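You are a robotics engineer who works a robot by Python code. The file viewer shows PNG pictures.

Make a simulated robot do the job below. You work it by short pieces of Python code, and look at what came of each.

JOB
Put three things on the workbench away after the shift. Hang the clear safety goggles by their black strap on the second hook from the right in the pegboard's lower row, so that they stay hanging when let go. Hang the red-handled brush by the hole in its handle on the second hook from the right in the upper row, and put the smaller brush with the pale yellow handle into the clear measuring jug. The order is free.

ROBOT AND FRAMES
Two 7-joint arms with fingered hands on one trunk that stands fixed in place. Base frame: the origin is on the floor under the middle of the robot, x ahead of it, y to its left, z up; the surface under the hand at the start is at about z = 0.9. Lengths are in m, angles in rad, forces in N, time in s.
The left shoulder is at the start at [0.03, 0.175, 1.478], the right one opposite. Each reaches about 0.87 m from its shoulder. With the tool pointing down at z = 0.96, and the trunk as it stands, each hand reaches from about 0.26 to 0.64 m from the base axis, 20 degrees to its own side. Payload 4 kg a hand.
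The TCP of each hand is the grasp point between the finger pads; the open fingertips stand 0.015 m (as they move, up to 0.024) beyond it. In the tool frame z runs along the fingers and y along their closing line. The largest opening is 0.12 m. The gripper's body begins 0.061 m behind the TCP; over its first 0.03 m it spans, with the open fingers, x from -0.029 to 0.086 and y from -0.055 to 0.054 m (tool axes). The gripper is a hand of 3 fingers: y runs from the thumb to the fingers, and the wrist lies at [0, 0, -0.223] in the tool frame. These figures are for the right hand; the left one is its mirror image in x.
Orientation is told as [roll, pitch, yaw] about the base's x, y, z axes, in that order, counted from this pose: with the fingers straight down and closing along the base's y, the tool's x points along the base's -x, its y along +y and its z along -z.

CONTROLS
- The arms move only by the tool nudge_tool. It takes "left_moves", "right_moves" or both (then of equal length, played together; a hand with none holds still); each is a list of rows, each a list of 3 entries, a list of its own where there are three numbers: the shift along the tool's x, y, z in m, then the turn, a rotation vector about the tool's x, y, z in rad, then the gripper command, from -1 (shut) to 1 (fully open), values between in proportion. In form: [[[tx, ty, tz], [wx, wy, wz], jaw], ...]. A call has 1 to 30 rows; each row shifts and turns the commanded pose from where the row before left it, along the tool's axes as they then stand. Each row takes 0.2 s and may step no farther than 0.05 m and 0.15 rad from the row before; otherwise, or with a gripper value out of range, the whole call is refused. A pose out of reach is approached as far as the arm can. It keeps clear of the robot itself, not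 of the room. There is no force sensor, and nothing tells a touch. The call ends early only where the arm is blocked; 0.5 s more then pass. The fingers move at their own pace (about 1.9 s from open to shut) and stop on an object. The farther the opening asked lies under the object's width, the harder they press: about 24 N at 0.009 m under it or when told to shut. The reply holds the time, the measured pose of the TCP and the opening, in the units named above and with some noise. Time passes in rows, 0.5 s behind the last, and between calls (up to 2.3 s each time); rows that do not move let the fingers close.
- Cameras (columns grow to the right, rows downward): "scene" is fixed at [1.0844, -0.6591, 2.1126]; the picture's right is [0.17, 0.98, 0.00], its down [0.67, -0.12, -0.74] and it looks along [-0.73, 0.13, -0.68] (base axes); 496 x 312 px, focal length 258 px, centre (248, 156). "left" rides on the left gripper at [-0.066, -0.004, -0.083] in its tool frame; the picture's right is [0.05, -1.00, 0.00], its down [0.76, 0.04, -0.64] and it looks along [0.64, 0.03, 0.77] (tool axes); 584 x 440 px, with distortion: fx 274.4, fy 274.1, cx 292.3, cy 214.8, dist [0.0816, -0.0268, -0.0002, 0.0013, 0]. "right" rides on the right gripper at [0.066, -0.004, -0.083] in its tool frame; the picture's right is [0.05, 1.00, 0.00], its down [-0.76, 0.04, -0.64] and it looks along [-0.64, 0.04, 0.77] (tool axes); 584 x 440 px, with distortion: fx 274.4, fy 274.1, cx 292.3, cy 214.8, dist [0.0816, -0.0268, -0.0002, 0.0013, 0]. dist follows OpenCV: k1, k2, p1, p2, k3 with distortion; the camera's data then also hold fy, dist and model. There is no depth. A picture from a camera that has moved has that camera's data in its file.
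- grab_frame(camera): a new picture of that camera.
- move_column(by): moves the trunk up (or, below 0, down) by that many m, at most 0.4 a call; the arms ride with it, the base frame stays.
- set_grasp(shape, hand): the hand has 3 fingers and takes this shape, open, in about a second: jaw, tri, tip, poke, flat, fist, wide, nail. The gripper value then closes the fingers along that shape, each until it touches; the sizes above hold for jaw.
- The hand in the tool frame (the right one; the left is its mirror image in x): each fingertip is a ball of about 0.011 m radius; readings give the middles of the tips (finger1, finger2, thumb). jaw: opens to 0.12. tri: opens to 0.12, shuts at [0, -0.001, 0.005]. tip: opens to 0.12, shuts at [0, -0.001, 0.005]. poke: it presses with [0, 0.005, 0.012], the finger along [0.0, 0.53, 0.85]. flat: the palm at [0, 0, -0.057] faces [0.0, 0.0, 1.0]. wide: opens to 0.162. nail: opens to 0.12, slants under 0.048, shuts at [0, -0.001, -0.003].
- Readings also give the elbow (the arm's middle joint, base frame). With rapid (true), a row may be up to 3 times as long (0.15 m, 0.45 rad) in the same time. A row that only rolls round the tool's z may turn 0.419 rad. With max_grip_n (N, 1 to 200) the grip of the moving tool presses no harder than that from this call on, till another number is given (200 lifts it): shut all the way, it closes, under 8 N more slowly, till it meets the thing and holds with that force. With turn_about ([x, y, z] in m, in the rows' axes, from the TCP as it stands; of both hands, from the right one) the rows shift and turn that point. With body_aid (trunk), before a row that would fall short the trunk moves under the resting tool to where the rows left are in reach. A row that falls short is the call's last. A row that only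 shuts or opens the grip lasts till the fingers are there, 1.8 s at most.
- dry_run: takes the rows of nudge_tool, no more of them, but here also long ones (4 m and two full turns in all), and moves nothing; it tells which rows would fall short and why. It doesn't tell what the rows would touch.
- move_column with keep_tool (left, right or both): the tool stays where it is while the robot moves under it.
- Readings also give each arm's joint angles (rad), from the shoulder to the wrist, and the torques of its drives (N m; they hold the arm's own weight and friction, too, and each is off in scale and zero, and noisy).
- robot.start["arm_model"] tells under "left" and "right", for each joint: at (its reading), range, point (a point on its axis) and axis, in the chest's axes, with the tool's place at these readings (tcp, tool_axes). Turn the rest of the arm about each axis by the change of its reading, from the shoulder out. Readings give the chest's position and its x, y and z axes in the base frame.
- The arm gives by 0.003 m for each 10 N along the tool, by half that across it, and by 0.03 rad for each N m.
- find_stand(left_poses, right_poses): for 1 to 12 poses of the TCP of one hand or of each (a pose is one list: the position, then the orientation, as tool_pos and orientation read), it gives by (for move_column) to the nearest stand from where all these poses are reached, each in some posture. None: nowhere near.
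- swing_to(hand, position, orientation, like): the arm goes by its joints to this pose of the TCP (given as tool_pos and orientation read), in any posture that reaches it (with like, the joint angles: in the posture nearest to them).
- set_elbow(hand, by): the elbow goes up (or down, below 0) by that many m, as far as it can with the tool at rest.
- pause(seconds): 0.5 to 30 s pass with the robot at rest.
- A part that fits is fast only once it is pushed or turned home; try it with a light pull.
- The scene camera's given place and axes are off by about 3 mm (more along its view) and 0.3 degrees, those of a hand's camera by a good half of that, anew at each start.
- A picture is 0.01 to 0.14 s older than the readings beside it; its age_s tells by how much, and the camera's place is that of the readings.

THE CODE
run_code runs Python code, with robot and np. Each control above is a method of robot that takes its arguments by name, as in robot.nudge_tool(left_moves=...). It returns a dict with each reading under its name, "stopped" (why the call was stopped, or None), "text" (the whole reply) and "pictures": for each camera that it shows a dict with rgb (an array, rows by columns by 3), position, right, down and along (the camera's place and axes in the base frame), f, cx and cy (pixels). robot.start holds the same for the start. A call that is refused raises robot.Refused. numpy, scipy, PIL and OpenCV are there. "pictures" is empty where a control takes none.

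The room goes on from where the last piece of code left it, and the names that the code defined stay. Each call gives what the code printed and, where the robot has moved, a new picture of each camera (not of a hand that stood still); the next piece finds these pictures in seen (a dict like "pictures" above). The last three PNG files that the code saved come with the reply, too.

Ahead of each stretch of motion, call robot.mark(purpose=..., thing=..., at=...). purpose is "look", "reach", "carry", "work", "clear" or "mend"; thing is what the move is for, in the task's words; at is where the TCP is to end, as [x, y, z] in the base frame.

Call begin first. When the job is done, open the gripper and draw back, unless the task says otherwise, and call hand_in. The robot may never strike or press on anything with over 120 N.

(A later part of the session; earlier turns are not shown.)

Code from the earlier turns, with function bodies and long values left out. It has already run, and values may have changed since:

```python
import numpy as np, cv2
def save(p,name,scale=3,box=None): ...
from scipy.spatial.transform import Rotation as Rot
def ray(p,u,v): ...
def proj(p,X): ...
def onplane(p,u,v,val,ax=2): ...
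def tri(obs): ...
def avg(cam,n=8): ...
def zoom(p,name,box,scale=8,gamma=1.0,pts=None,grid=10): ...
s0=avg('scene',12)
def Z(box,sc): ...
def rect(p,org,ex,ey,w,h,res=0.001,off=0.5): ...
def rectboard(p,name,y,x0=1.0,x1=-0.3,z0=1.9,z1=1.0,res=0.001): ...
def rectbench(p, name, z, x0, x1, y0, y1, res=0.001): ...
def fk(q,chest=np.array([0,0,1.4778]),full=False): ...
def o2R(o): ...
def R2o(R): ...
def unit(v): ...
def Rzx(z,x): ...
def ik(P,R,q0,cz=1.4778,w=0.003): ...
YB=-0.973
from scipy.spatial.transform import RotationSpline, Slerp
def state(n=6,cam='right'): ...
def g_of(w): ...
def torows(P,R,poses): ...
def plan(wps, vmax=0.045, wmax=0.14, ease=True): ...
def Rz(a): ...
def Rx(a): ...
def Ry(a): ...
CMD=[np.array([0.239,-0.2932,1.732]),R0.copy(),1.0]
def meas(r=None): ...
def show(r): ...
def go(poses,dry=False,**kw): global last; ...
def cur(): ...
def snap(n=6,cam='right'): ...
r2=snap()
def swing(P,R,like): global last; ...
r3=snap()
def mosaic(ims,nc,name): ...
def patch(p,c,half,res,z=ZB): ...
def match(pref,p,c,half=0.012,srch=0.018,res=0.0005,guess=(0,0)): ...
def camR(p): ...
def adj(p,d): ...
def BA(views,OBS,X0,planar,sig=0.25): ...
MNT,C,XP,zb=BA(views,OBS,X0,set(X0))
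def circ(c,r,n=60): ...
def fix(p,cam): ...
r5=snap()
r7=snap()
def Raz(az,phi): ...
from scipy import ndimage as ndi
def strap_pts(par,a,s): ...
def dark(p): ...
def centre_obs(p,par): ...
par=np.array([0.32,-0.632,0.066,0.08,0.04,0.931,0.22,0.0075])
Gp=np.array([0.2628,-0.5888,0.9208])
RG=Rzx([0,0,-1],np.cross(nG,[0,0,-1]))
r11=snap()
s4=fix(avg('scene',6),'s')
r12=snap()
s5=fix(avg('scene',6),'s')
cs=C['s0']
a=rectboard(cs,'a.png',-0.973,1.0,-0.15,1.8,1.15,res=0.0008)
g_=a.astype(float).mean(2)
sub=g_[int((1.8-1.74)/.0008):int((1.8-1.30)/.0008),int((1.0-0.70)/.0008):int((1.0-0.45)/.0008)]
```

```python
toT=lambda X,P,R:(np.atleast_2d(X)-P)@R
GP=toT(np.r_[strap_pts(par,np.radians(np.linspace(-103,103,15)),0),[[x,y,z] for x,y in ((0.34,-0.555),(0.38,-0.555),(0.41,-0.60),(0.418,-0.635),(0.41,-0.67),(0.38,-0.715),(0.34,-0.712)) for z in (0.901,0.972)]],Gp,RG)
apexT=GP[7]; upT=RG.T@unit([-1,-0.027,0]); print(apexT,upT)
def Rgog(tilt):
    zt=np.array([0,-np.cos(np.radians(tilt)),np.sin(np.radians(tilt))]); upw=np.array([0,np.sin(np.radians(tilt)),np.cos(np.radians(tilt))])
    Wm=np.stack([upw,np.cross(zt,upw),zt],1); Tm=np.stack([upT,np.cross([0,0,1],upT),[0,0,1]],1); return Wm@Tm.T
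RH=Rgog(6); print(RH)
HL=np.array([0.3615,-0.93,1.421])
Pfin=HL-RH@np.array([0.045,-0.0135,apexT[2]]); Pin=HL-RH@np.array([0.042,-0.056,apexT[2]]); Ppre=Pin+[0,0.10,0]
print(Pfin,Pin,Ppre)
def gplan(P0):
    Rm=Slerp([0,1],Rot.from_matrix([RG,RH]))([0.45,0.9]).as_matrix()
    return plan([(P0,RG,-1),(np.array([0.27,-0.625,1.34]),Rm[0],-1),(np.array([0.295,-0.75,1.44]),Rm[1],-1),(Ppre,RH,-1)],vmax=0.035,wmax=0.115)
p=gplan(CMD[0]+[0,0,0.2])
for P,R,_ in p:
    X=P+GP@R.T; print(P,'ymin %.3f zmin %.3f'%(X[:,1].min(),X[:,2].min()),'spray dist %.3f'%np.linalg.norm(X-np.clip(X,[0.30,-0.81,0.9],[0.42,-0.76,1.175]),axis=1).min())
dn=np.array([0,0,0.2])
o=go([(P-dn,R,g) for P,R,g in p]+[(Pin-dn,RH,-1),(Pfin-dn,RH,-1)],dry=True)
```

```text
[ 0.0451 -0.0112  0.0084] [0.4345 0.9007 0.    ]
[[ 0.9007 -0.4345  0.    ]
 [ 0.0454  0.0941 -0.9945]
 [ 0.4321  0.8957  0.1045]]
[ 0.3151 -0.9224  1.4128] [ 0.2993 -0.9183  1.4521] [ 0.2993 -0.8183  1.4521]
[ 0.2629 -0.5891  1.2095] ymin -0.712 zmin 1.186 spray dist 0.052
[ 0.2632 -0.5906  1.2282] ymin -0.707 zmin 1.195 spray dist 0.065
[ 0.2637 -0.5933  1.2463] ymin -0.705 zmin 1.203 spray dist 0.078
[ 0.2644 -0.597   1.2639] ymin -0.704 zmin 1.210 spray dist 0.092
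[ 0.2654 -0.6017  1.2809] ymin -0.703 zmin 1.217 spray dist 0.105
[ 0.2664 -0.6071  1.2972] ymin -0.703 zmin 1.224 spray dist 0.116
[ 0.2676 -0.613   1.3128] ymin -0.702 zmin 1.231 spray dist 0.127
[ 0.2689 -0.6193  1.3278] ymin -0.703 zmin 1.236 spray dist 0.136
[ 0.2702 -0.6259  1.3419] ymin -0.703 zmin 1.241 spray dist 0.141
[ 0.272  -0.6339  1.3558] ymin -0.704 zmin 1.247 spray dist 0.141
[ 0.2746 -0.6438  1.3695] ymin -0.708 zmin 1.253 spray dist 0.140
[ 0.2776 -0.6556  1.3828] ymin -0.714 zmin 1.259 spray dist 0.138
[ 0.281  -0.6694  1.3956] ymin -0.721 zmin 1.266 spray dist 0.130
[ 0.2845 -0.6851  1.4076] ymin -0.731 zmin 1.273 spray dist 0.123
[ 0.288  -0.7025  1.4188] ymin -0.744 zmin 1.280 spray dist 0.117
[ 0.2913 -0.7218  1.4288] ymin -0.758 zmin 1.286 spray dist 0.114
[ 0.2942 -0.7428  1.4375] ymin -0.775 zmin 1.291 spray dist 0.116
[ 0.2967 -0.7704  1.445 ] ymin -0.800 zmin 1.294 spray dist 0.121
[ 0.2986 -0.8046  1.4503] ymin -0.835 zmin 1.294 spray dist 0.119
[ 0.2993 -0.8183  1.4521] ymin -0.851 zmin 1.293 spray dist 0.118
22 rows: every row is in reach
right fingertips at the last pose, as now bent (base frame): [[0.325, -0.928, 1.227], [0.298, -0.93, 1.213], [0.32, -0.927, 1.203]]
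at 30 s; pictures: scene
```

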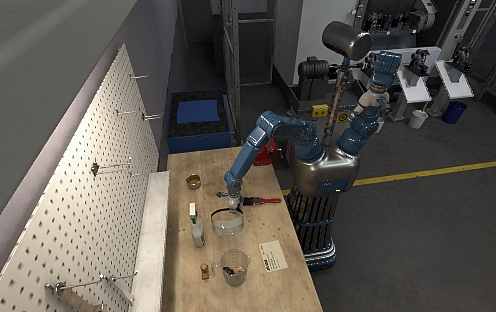

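```python
last=robot.move_column(by=0.2); CMD[0][2]+=0.2; show(last)
print(last['trunk travel left (down, up)'])
Rm=Slerp([0,1],Rot.from_matrix([RG,RH]))([0.5]).as_matrix()
Pmid=np.array([0.296,-0.755,1.445])
p=plan([cur(),(np.array([0.271,-0.63,1.35]),Rm[0],-1),(Pmid,RH,-1)],vmax=0.035,wmax=0.12)
o=go(p+[(Pin,RH,-1)],dry=True)
if 'every row is in reach' in o['text']:
    go(p); r13=snap(); f13=fix(r13,'r'); save(r13,'a.png',2.5)
```

```text
t 33.4 stopped None P [ 0.2634 -0.5883  1.1967] dP [ 0.0006  0.0005 -0.0013] dR [0.004  0.0015 0.0007] w 0.0001
 q [0.705, 0.63, -0.485, 1.693, 0.209, 0.574, 2.34] elbow [0.1849, -0.4086, 1.6597] chest [0.0005, -0.0016, 1.4776]
 tips [[0.0149, 0.0086, 0.007], [-0.0158, 0.0072, 0.0075], [0.0001, -0.0113, 0.0028]] tau [-3.74, -16.17, -1.36, -3.86, -0.07, 0.04, 0.0]
[-0.54, 0.0]
20 rows: every row is in reach
right fingertips at the last pose, as now bent (base frame): [[0.309, -0.924, 1.466], [0.282, -0.925, 1.452], [0.304, -0.922, 1.442]]
19 rows
t 37.6 stopped None P [ 0.2963 -0.7553  1.444 ] dP [ 0.0003 -0.0003 -0.001 ] dR [-0.0009 -0.0002 -0.0002] w 0.0001
 q [0.194, 1.881, -2.077, 1.819, -0.058, -0.278, 2.438] elbow [0.34, -0.2338, 1.3677] chest [-0.0007, -0.0001, 1.479]
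 tips [[0.016, 0.006, 0.0065], [-0.0157, 0.0076, 0.0069], [0.0006, -0.0104, 0.0024]] tau [-4.91, -14.13, -9.23, 3.37, 0.41, 0.49, 0.07]
cam in tool [ 0.0657 -0.0034 -0.0833] [0.0547 0.9986 0.    ] [-0.6414  0.0351  0.7664]
at 38 s; pictures: scene, right, left, a.png
```

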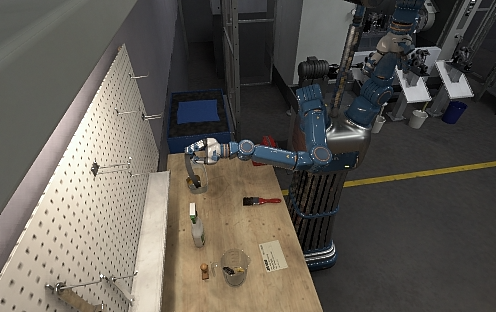

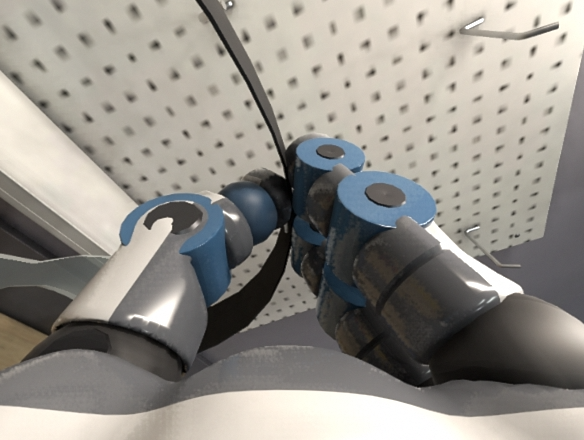

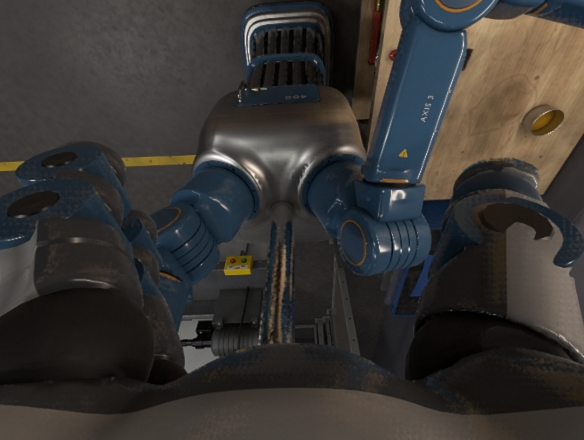

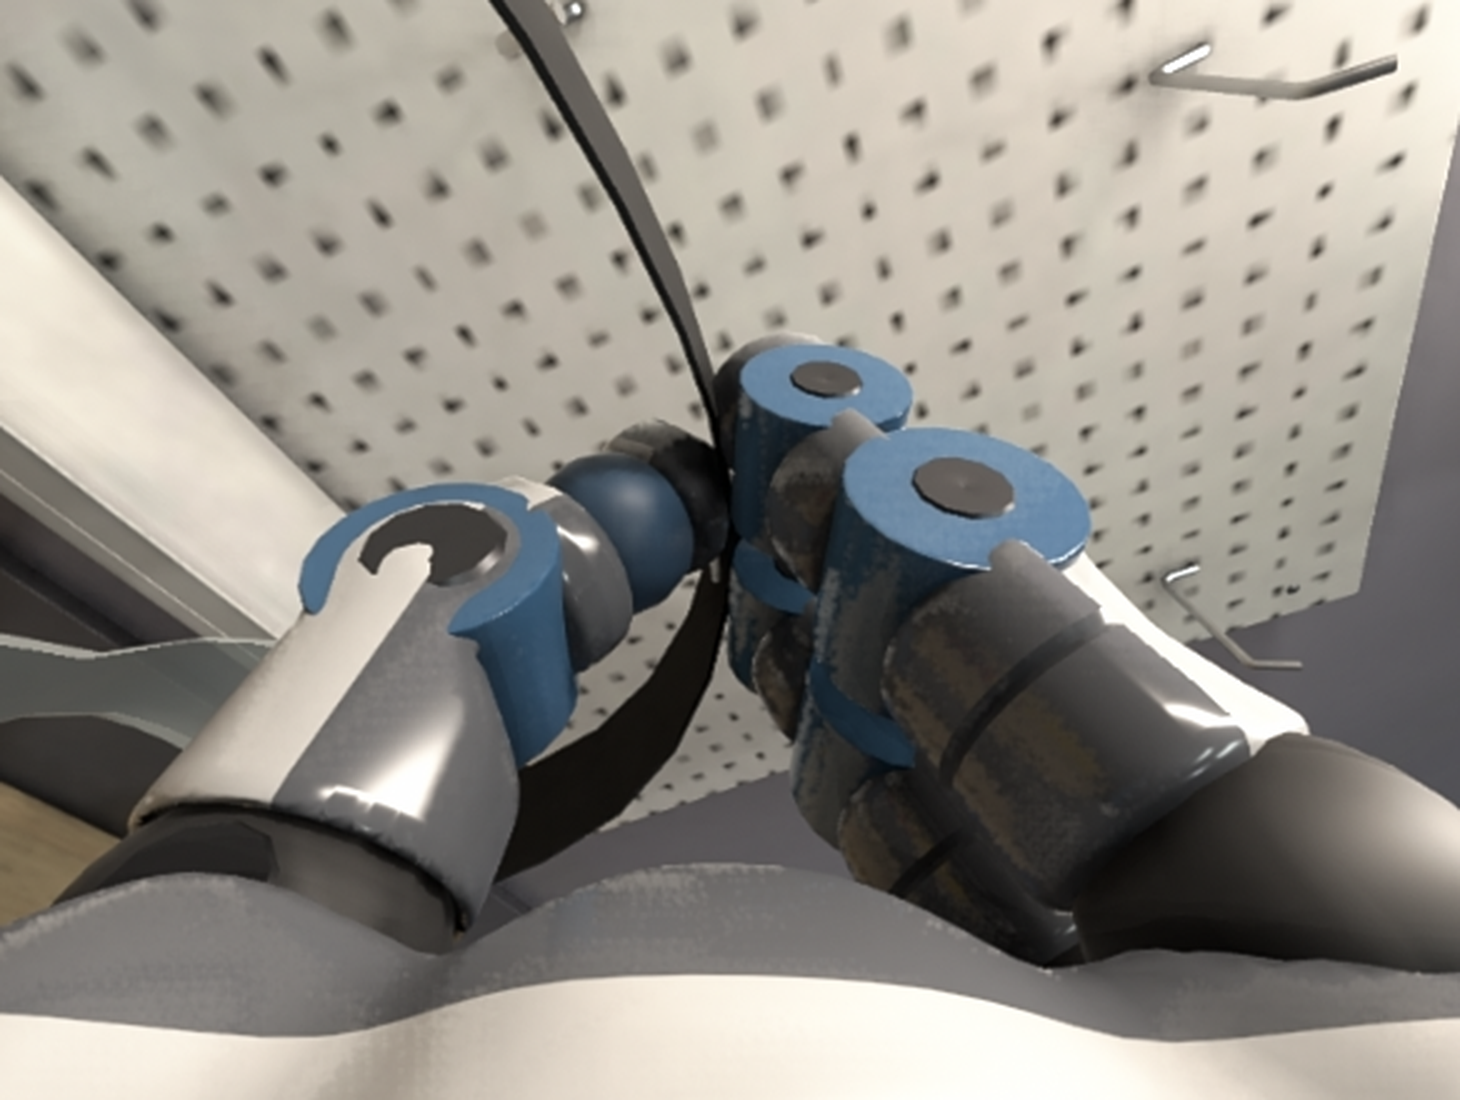

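```python
zoom(r13,'a.png',(450,0,570,60),12)
rectboard(f13,'b.png',-0.975,0.45,-0.12,1.80,1.2,res=0.0005)
s6=fix(avg('scene',6),'s'); zoom(s6,'c.png',(170,125,240,200),12)
print('up2 tip',tri([(f13,1396/2.5,63/2.5),(cs,139.3,105.3)]))
print('up2 bend',tri([(f13,1300/2.5,93/2.5),(cs,137.5,110.8)]))
print('up2 base',tri([(f13,1158/2.5,77/2.5),(cs,118.2,113.2)]))
print('up1 tip',tri([(f13,1301/2.5,665/2.5),(cs,148.6,71)]))
```

```text
up2 tip (array([ 0.2571, -0.8966,  1.6471]), [array([0.6 , 0.19]), array([-0.07,  0.09])])
up2 bend (array([ 0.2575, -0.907 ,  1.6277]), [array([-1.41, -0.49]), array([ 0.17, -0.24])])
up2 base (array([ 0.2579, -0.9727,  1.6242]), [array([-0.01, -0.  ]), array([ 0., -0.])])
up1 tip (array([-0.026 , -0.8963,  1.6462]), [array([-0.37, -0.26]), array([ 0.09, -0.06])])
at 38 s; pictures: a.png, b.png, c.png
```

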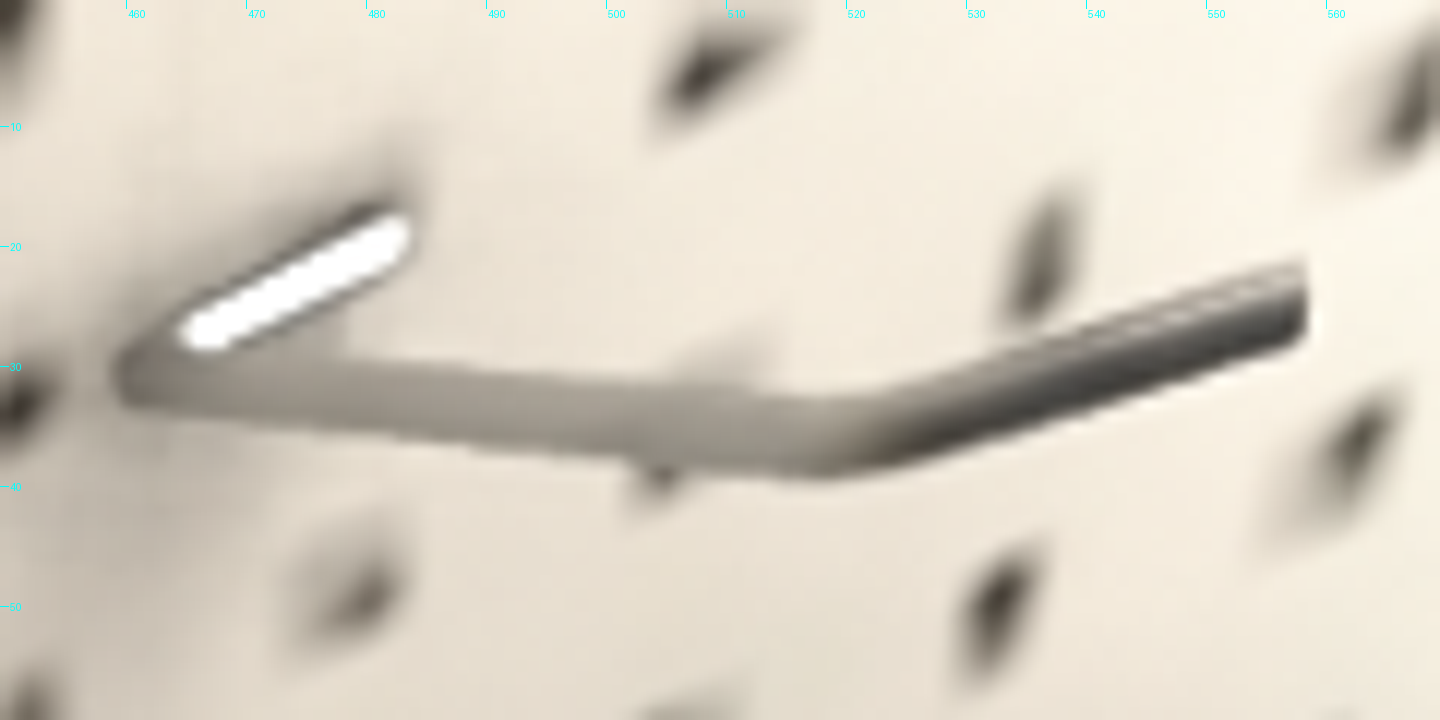

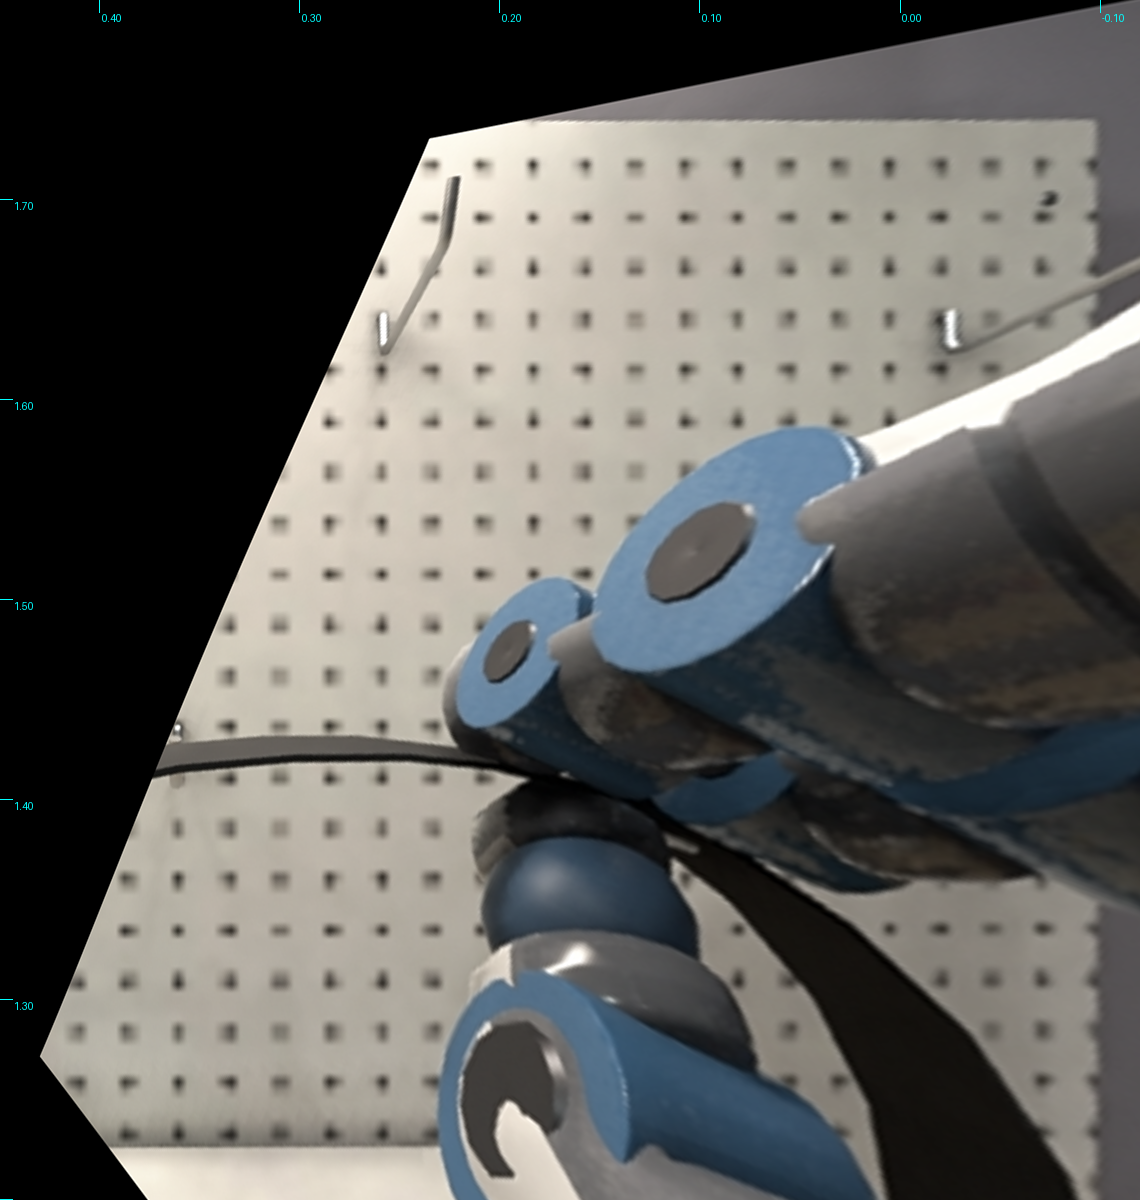

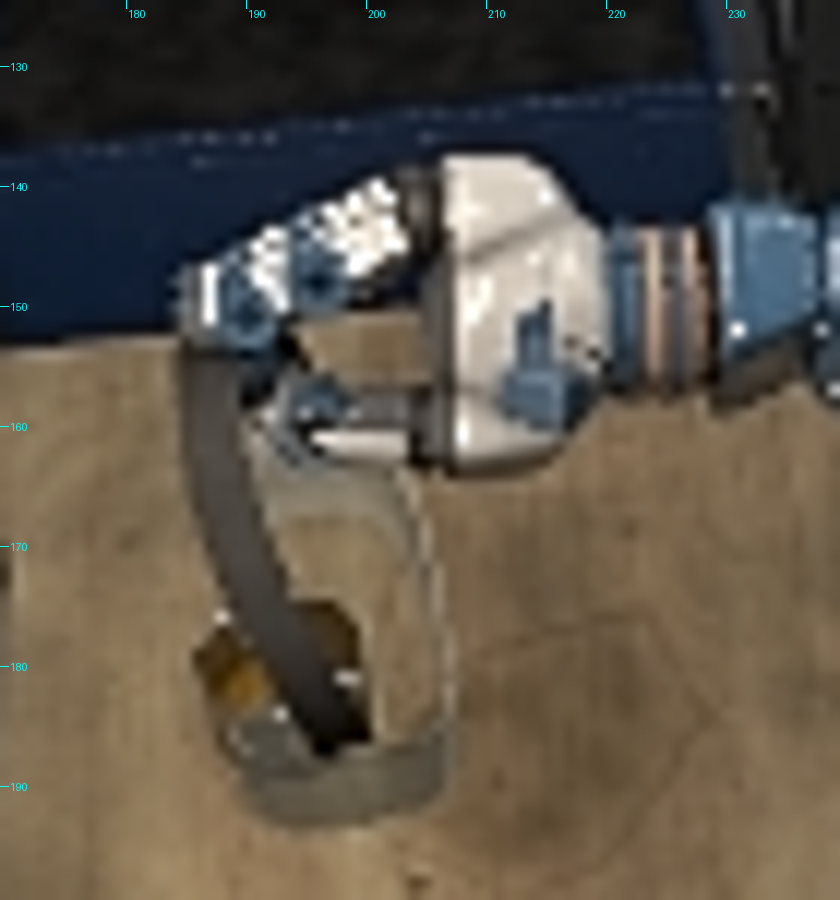

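```python
p=plan([cur(),(Pin+[0,0.07,0],RH,-1),(Pin,RH,-1)],vmax=0.03)
go(p); r14=snap(); f14=fix(r14,'r')
HLpts=np.array([[0.361,-0.973,1.421],[0.361,-0.907,1.4245],[0.361,-0.8966,1.444]])
zoom(r14,'a.png',(60,0,400,260),4,pts=proj(f14,np.r_[HLpts,CMD[0]+GP[4:12]@CMD[1].T])-.5)
s7=fix(avg('scene',6),'s'); zoom(s7,'b.png',(115,135,185,205),13)
```

```text
7 rows
t 40.2 stopped None P [ 0.2979 -0.9187  1.45  ] dP [-0.0014 -0.0004 -0.0021] dR [-0.0009 -0.0002 -0.0002] w 0.0001
 q [0.658, 1.618, -2.149, 1.054, 0.042, -0.037, 2.354] elbow [0.2742, -0.3867, 1.4063] chest [-0.0005, -0.0003, 1.479]
 tips [[0.016, 0.006, 0.0065], [-0.0157, 0.0076, 0.0069], [0.0006, -0.0104, 0.0024]] tau [-4.29, -19.6, -7.73, 3.22, 0.13, 0.42, 0.07]
cam in tool [ 0.0668 -0.0027 -0.0838] [0.0538 0.9985 0.0001] [-0.6438  0.0346  0.7645]
at 40 s; pictures: scene, right, a.png, b.png
```

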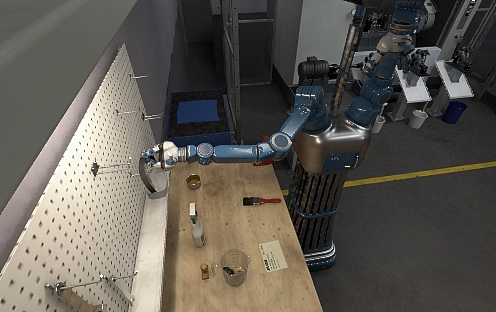

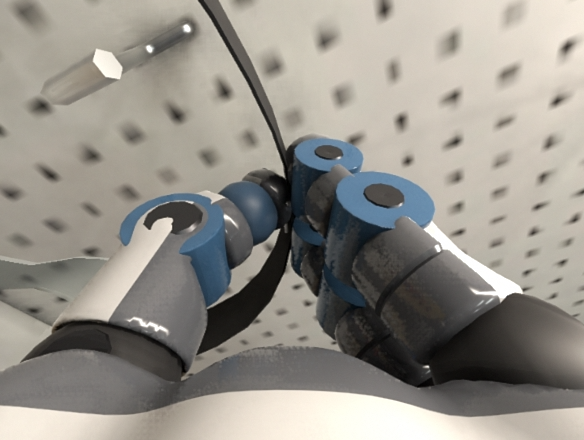

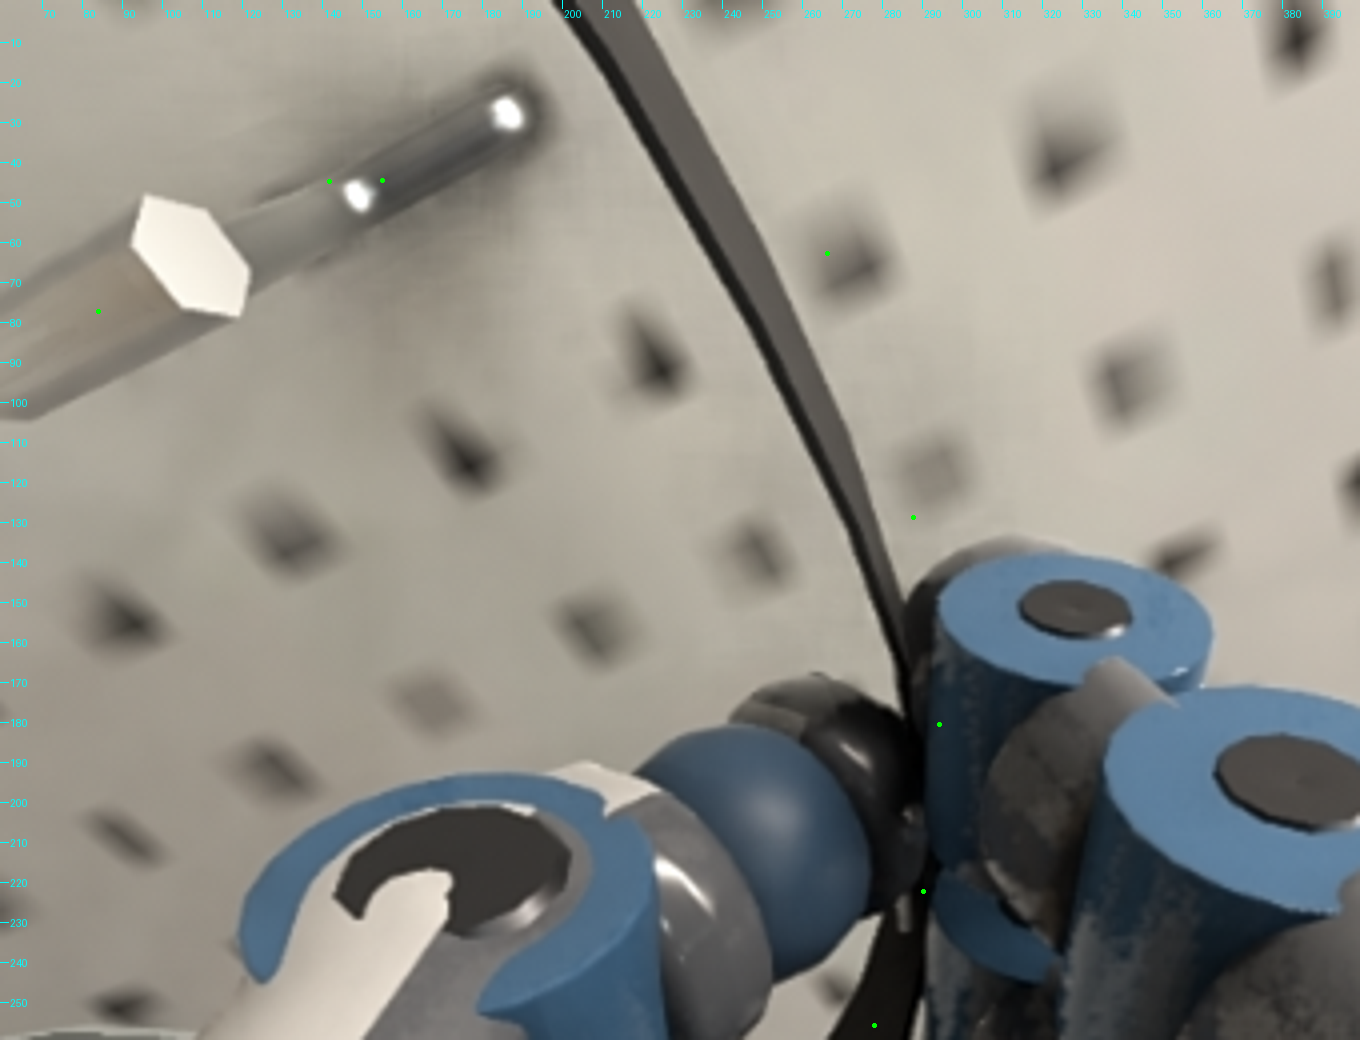

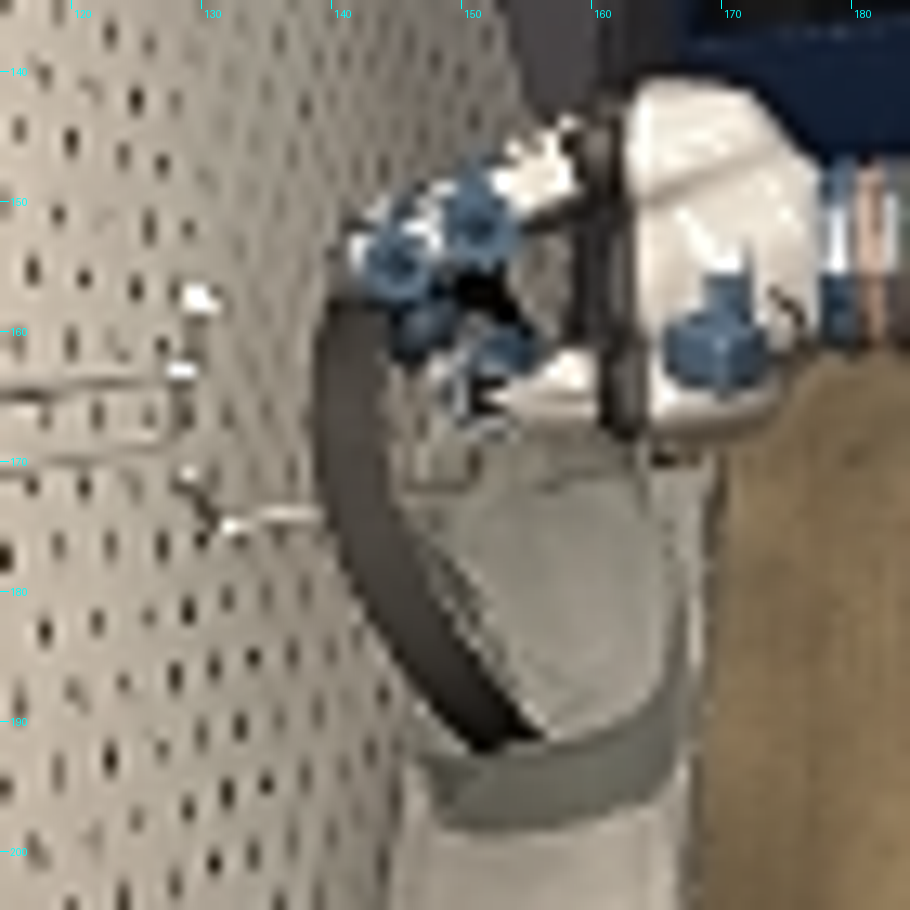

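```python
zz=Z((60,0),4); sz=Z((115,135),13)
print('tip',tri([(f14,*zz(190,256)),(s7,*sz(477,440))]))
print('bend',tri([(f14,50,96),(s7,*sz(465,488))]))
print('base',tri([(f14,*zz(358,196)),(s7,*sz(222,527))]))
P14,R14=CMD[0],CMD[1]
def onT(p,u,v,zt,P,R):
    o,d=ray(p,u,v);o=R.T@(o-P);d=R.T@d;return o+d*(zt-o[2])/d[2]
for uv,zt in ((zz(560,0),-0.001),(zz(755,330),-0.002),(zz(850,535),-0.003),(zz(635,0),0.019),(zz(760,240),0.018),(zz(848,430),0.017)):
    t=onT(f14,*uv,zt,P14,R14);X=P14+R14@t;print(t,X,proj(s7,X))
```

```text
tip (array([ 0.3601, -0.8943,  1.4386]), [array([9.85, 1.67]), array([0.2 , 0.35])])
bend (array([ 0.36  , -0.9018,  1.4202]), [array([10.45,  0.46]), array([0.29, 0.35])])
base (array([ 0.3608, -0.9701,  1.4188]), [array([-0.18, -0.05]), array([-0.01, -0.02])])
[ 0.0588 -0.0258 -0.001 ] [ 0.3635 -0.917   1.4544] [144.2508 167.5125]
[ 0.0425 -0.0155 -0.002 ] [ 0.3444 -0.9158  1.4565] [145.0981 163.4458]
[ 0.0289 -0.0089 -0.003 ] [ 0.3293 -0.9148  1.4563] [145.8818 160.6698]
[ 0.0578 -0.0256  0.019 ] [ 0.3625 -0.937   1.4562] [138.4385 167.6066]
[ 0.0437 -0.0173  0.018 ] [ 0.3462 -0.9358  1.4574] [139.2986 164.2505]
[ 0.0297 -0.0102  0.017 ] [ 0.3305 -0.9348  1.4576] [140.1606 161.2634]
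at 40 s; pictures: none, as the robot has not moved
```

```python
Pfin=CMD[0]+[0.013,-0.005,-0.0325]
go(plan([cur(),(Pfin,RH,-1)],vmax=0.011))
r15=snap(); f15=fix(r15,'r'); save(r15,'a.png',2.5)
s8=fix(avg('scene',6),'s'); zoom(s8,'b.png',(115,145,185,215),13)
```

```text
5 rows
t 42.4 stopped None P [ 0.3133 -0.9229  1.4193] dP [ 0.001   0.0004 -0.0003] dR [-0.0009 -0.0002 -0.0002] w 0.0001
 q [0.712, 1.667, -2.206, 0.941, 0.098, 0.058, 2.388] elbow [0.2649, -0.3968, 1.3844] chest [-0.0006, -0.0005, 1.479]
 tips [[0.0153, 0.0074, 0.0057], [-0.0157, 0.0076, 0.0069], [0.0006, -0.0104, 0.0024]] tau [-4.39, -20.33, -6.57, 4.27, -0.11, 0.5, 0.01]
cam in tool [ 0.0639 -0.0018 -0.0838] [0.0539 0.9985 0.0014] [-0.6435  0.0337  0.7647]
at 42 s; pictures: scene, right, a.png, b.png
```

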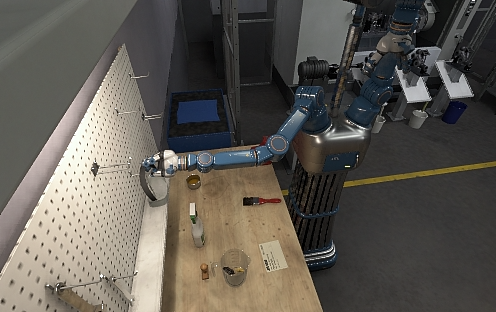

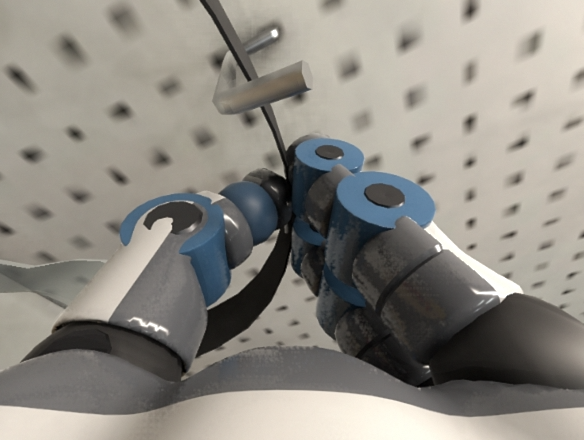

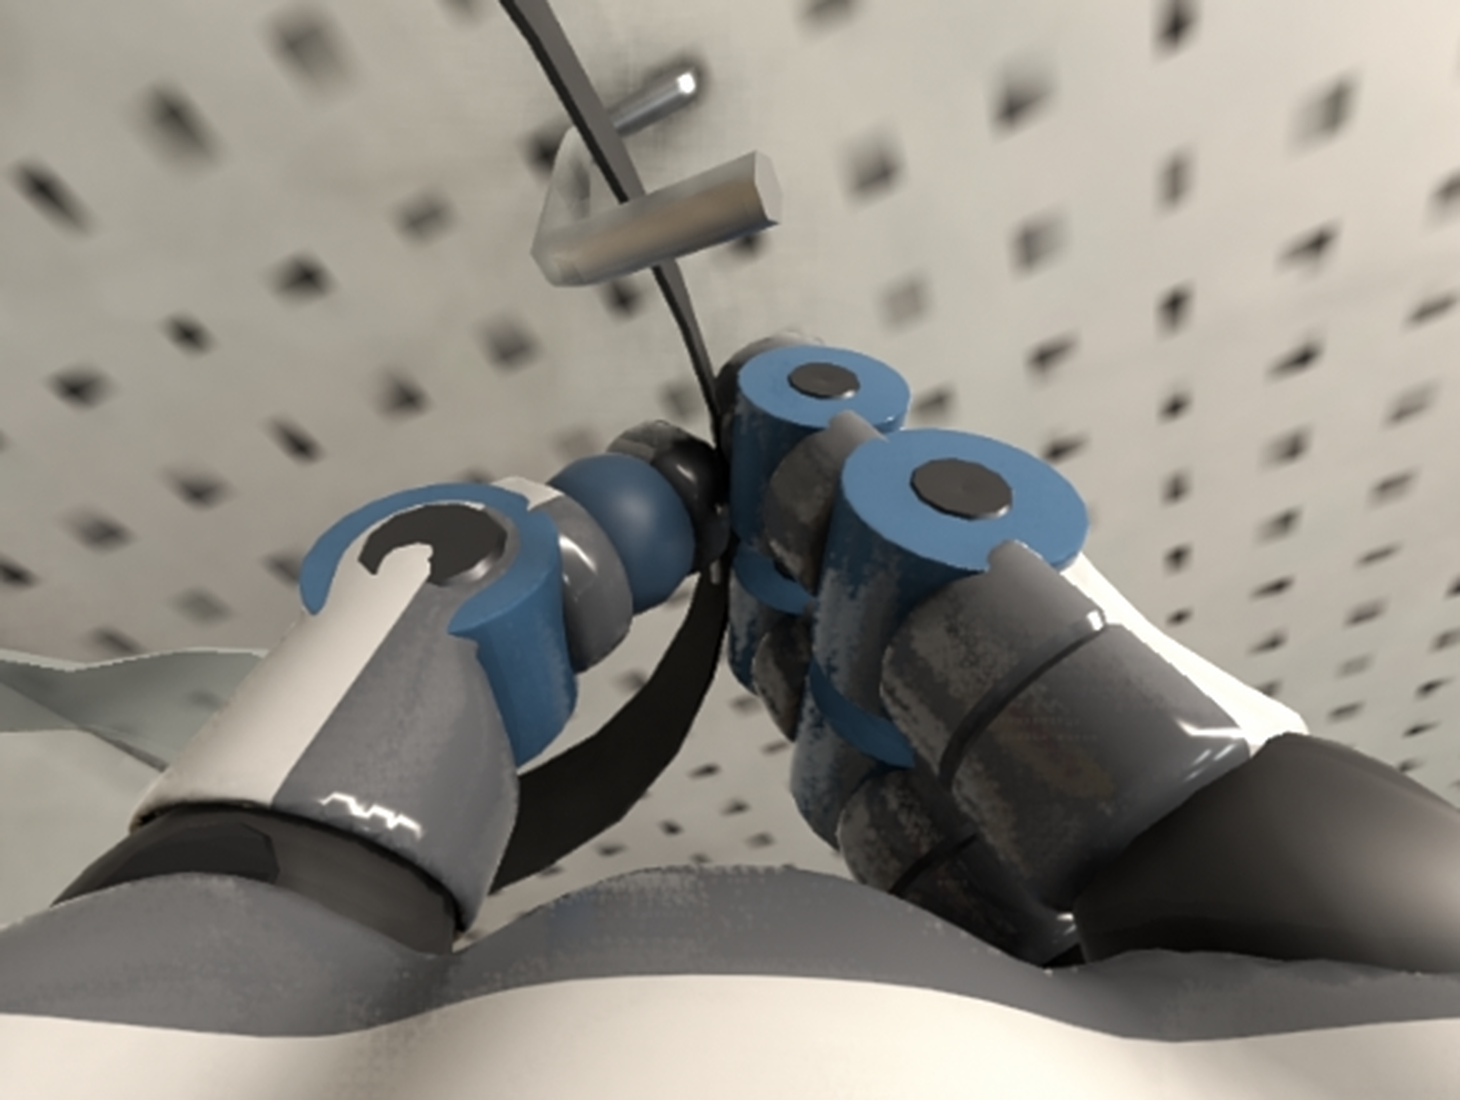

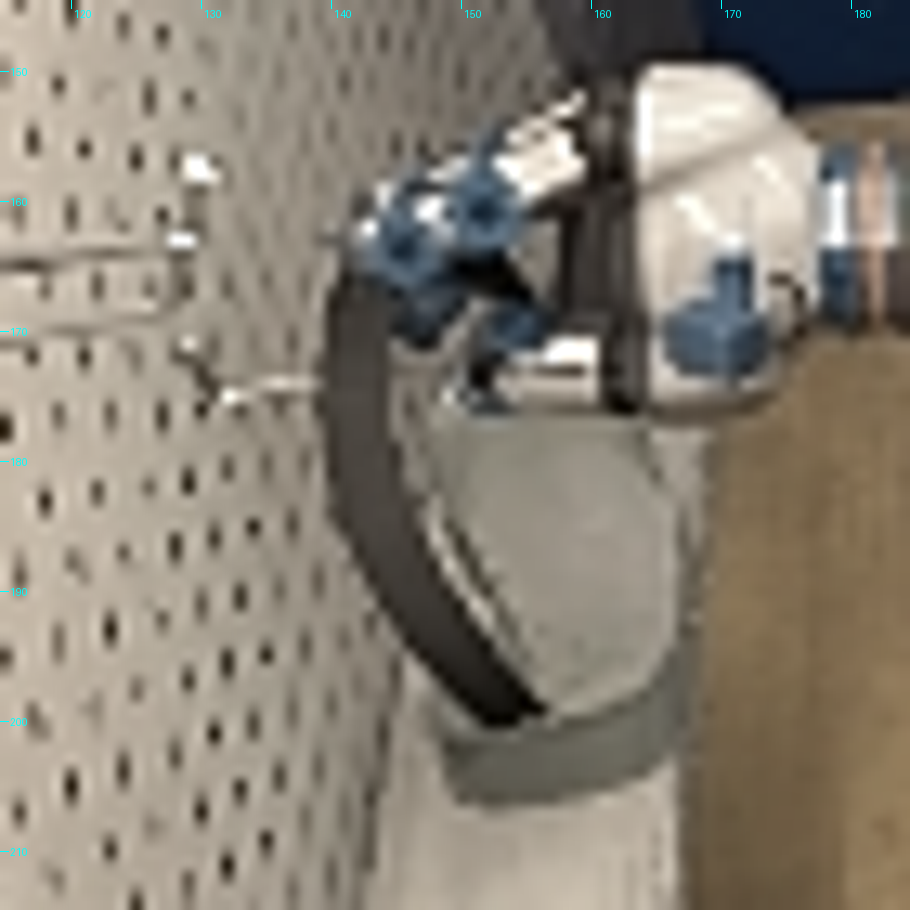

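```python
Pr=CMD[0]+[0,0,-0.002]
go([(Pr,RH,-1),(Pr,RH,g_of(0.012)),(Pr,RH,g_of(0.026))])
robot.mark(purpose='clear',thing='clear safety goggles',at=list(map(float,Pr-0.09*RH[:,2])))
go([(Pr-d*RH[:,2],RH,g_of(0.03)) for d in (0.008,0.022,0.042,0.068,0.09)])
r16=snap(); f16=fix(r16,'r'); save(r16,'a.png',2.5)
s9=fix(avg('scene',6),'s'); zoom(s9,'b.png',(115,145,185,215),13)
```

```text
3 rows
t 44.3 stopped None P [ 0.3115 -0.9235  1.4194] dP [-0.0008 -0.0002  0.0018] dR [-0.0008 -0.0022 -0.0002] w 0.0268
 q [0.714, 1.67, -2.208, 0.941, 0.099, 0.059, 2.389] elbow [0.2677, -0.3934, 1.3871] chest [-0.0007, -0.0004, 1.479]
 tips [[0.0159, 0.0238, 0.004], [-0.0152, 0.023, 0.0047], [-0.0004, -0.0251, 0.0034]] tau [-4.22, -19.43, -6.42, 3.76, -0.1, 0.45, 0.0]
5 rows
t 45.9 stopped None P [ 0.3118 -0.8333  1.4082] dP [-0.0005  0.0005 -0.    ] dR [-0.0008 -0.0022 -0.0002] w 0.0316
 q [0.435, 1.857, -2.147, 1.447, -0.003, -0.117, 2.487] elbow [0.3128, -0.3013, 1.3543] chest [0.0003, 0.0001, 1.4786]
 tips [[0.0154, 0.0247, 0.0042], [-0.0151, 0.0246, 0.0048], [-0.0012, -0.0269, 0.0034]] tau [-4.35, -16.78, -7.98, 3.63, 0.19, 0.66, -0.02]
cam in tool [ 0.0655 -0.0047 -0.0829] [0.0547 0.9985 0.0012] [-0.6414  0.0342  0.7663]
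at 46 s; pictures: scene, right, a.png, b.png
```

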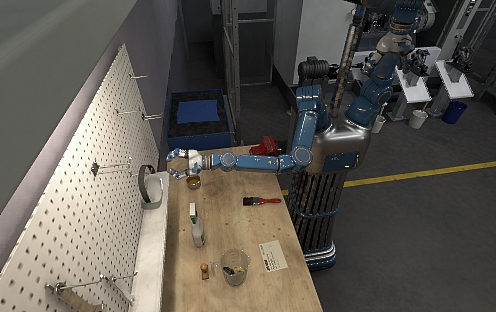

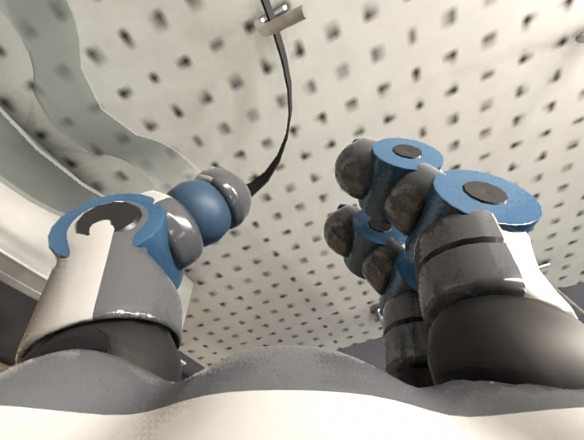

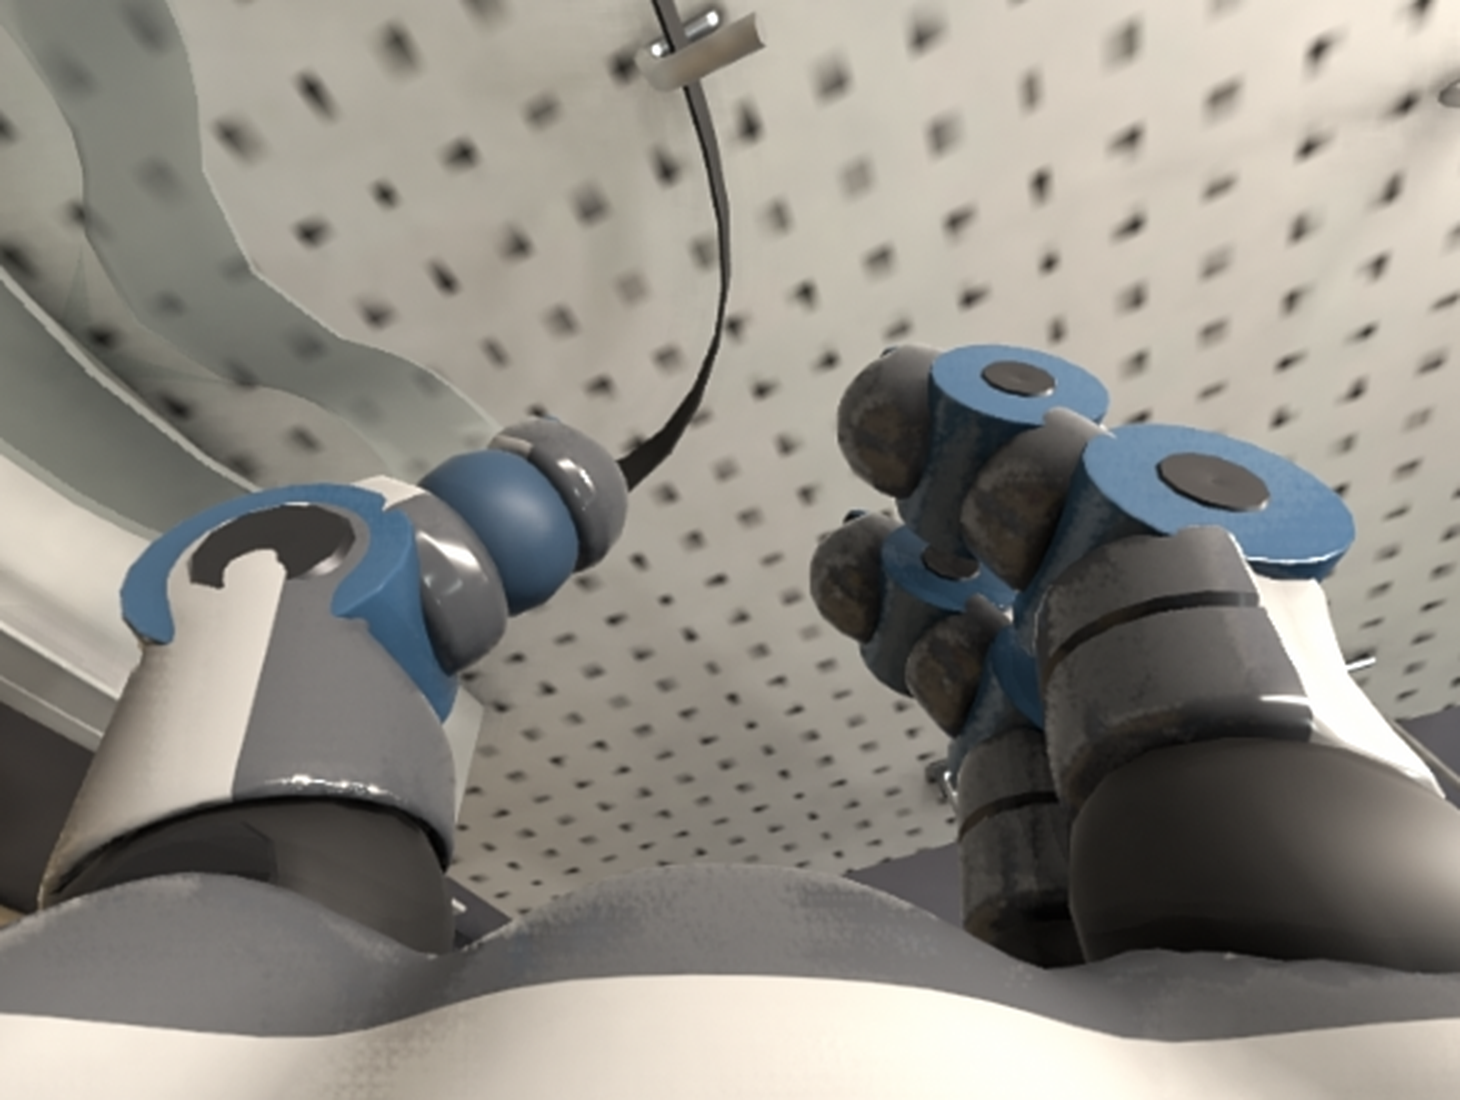

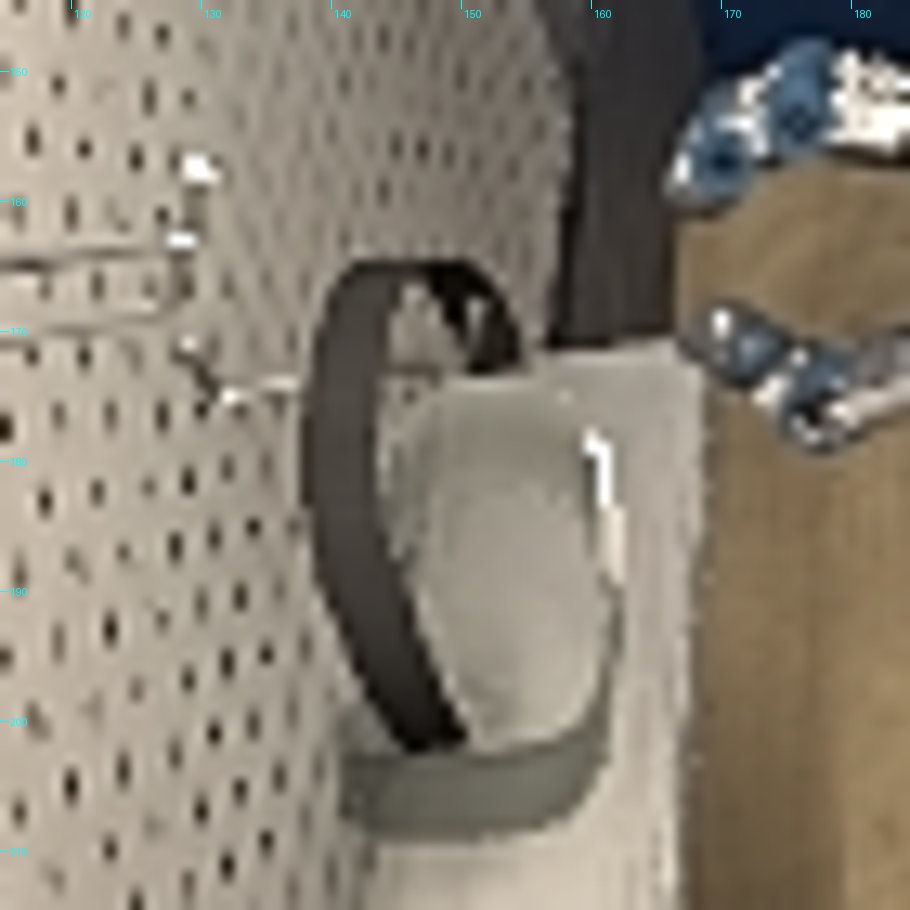

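```python
ims=[zoom(r3,None,(285,86,315,116),16,gamma=.55),zoom(r5,None,(267,126,297,156),16,gamma=.55),zoom(r7,None,(269,160,299,190),16,gamma=.55),zoom(r2,None,(188,2,218,32),16,gamma=.55)]
mosaic(ims,4,'a.png')
mosaic([zoom(r14,None,(30,10,200,120),6),zoom(r15,None,(190,15,330,125),6)],2,'b.png')
zoom(r16,'c.png',(245,0,315,45),14)
```

```text
at 46 s; pictures: a.png, c.png
```

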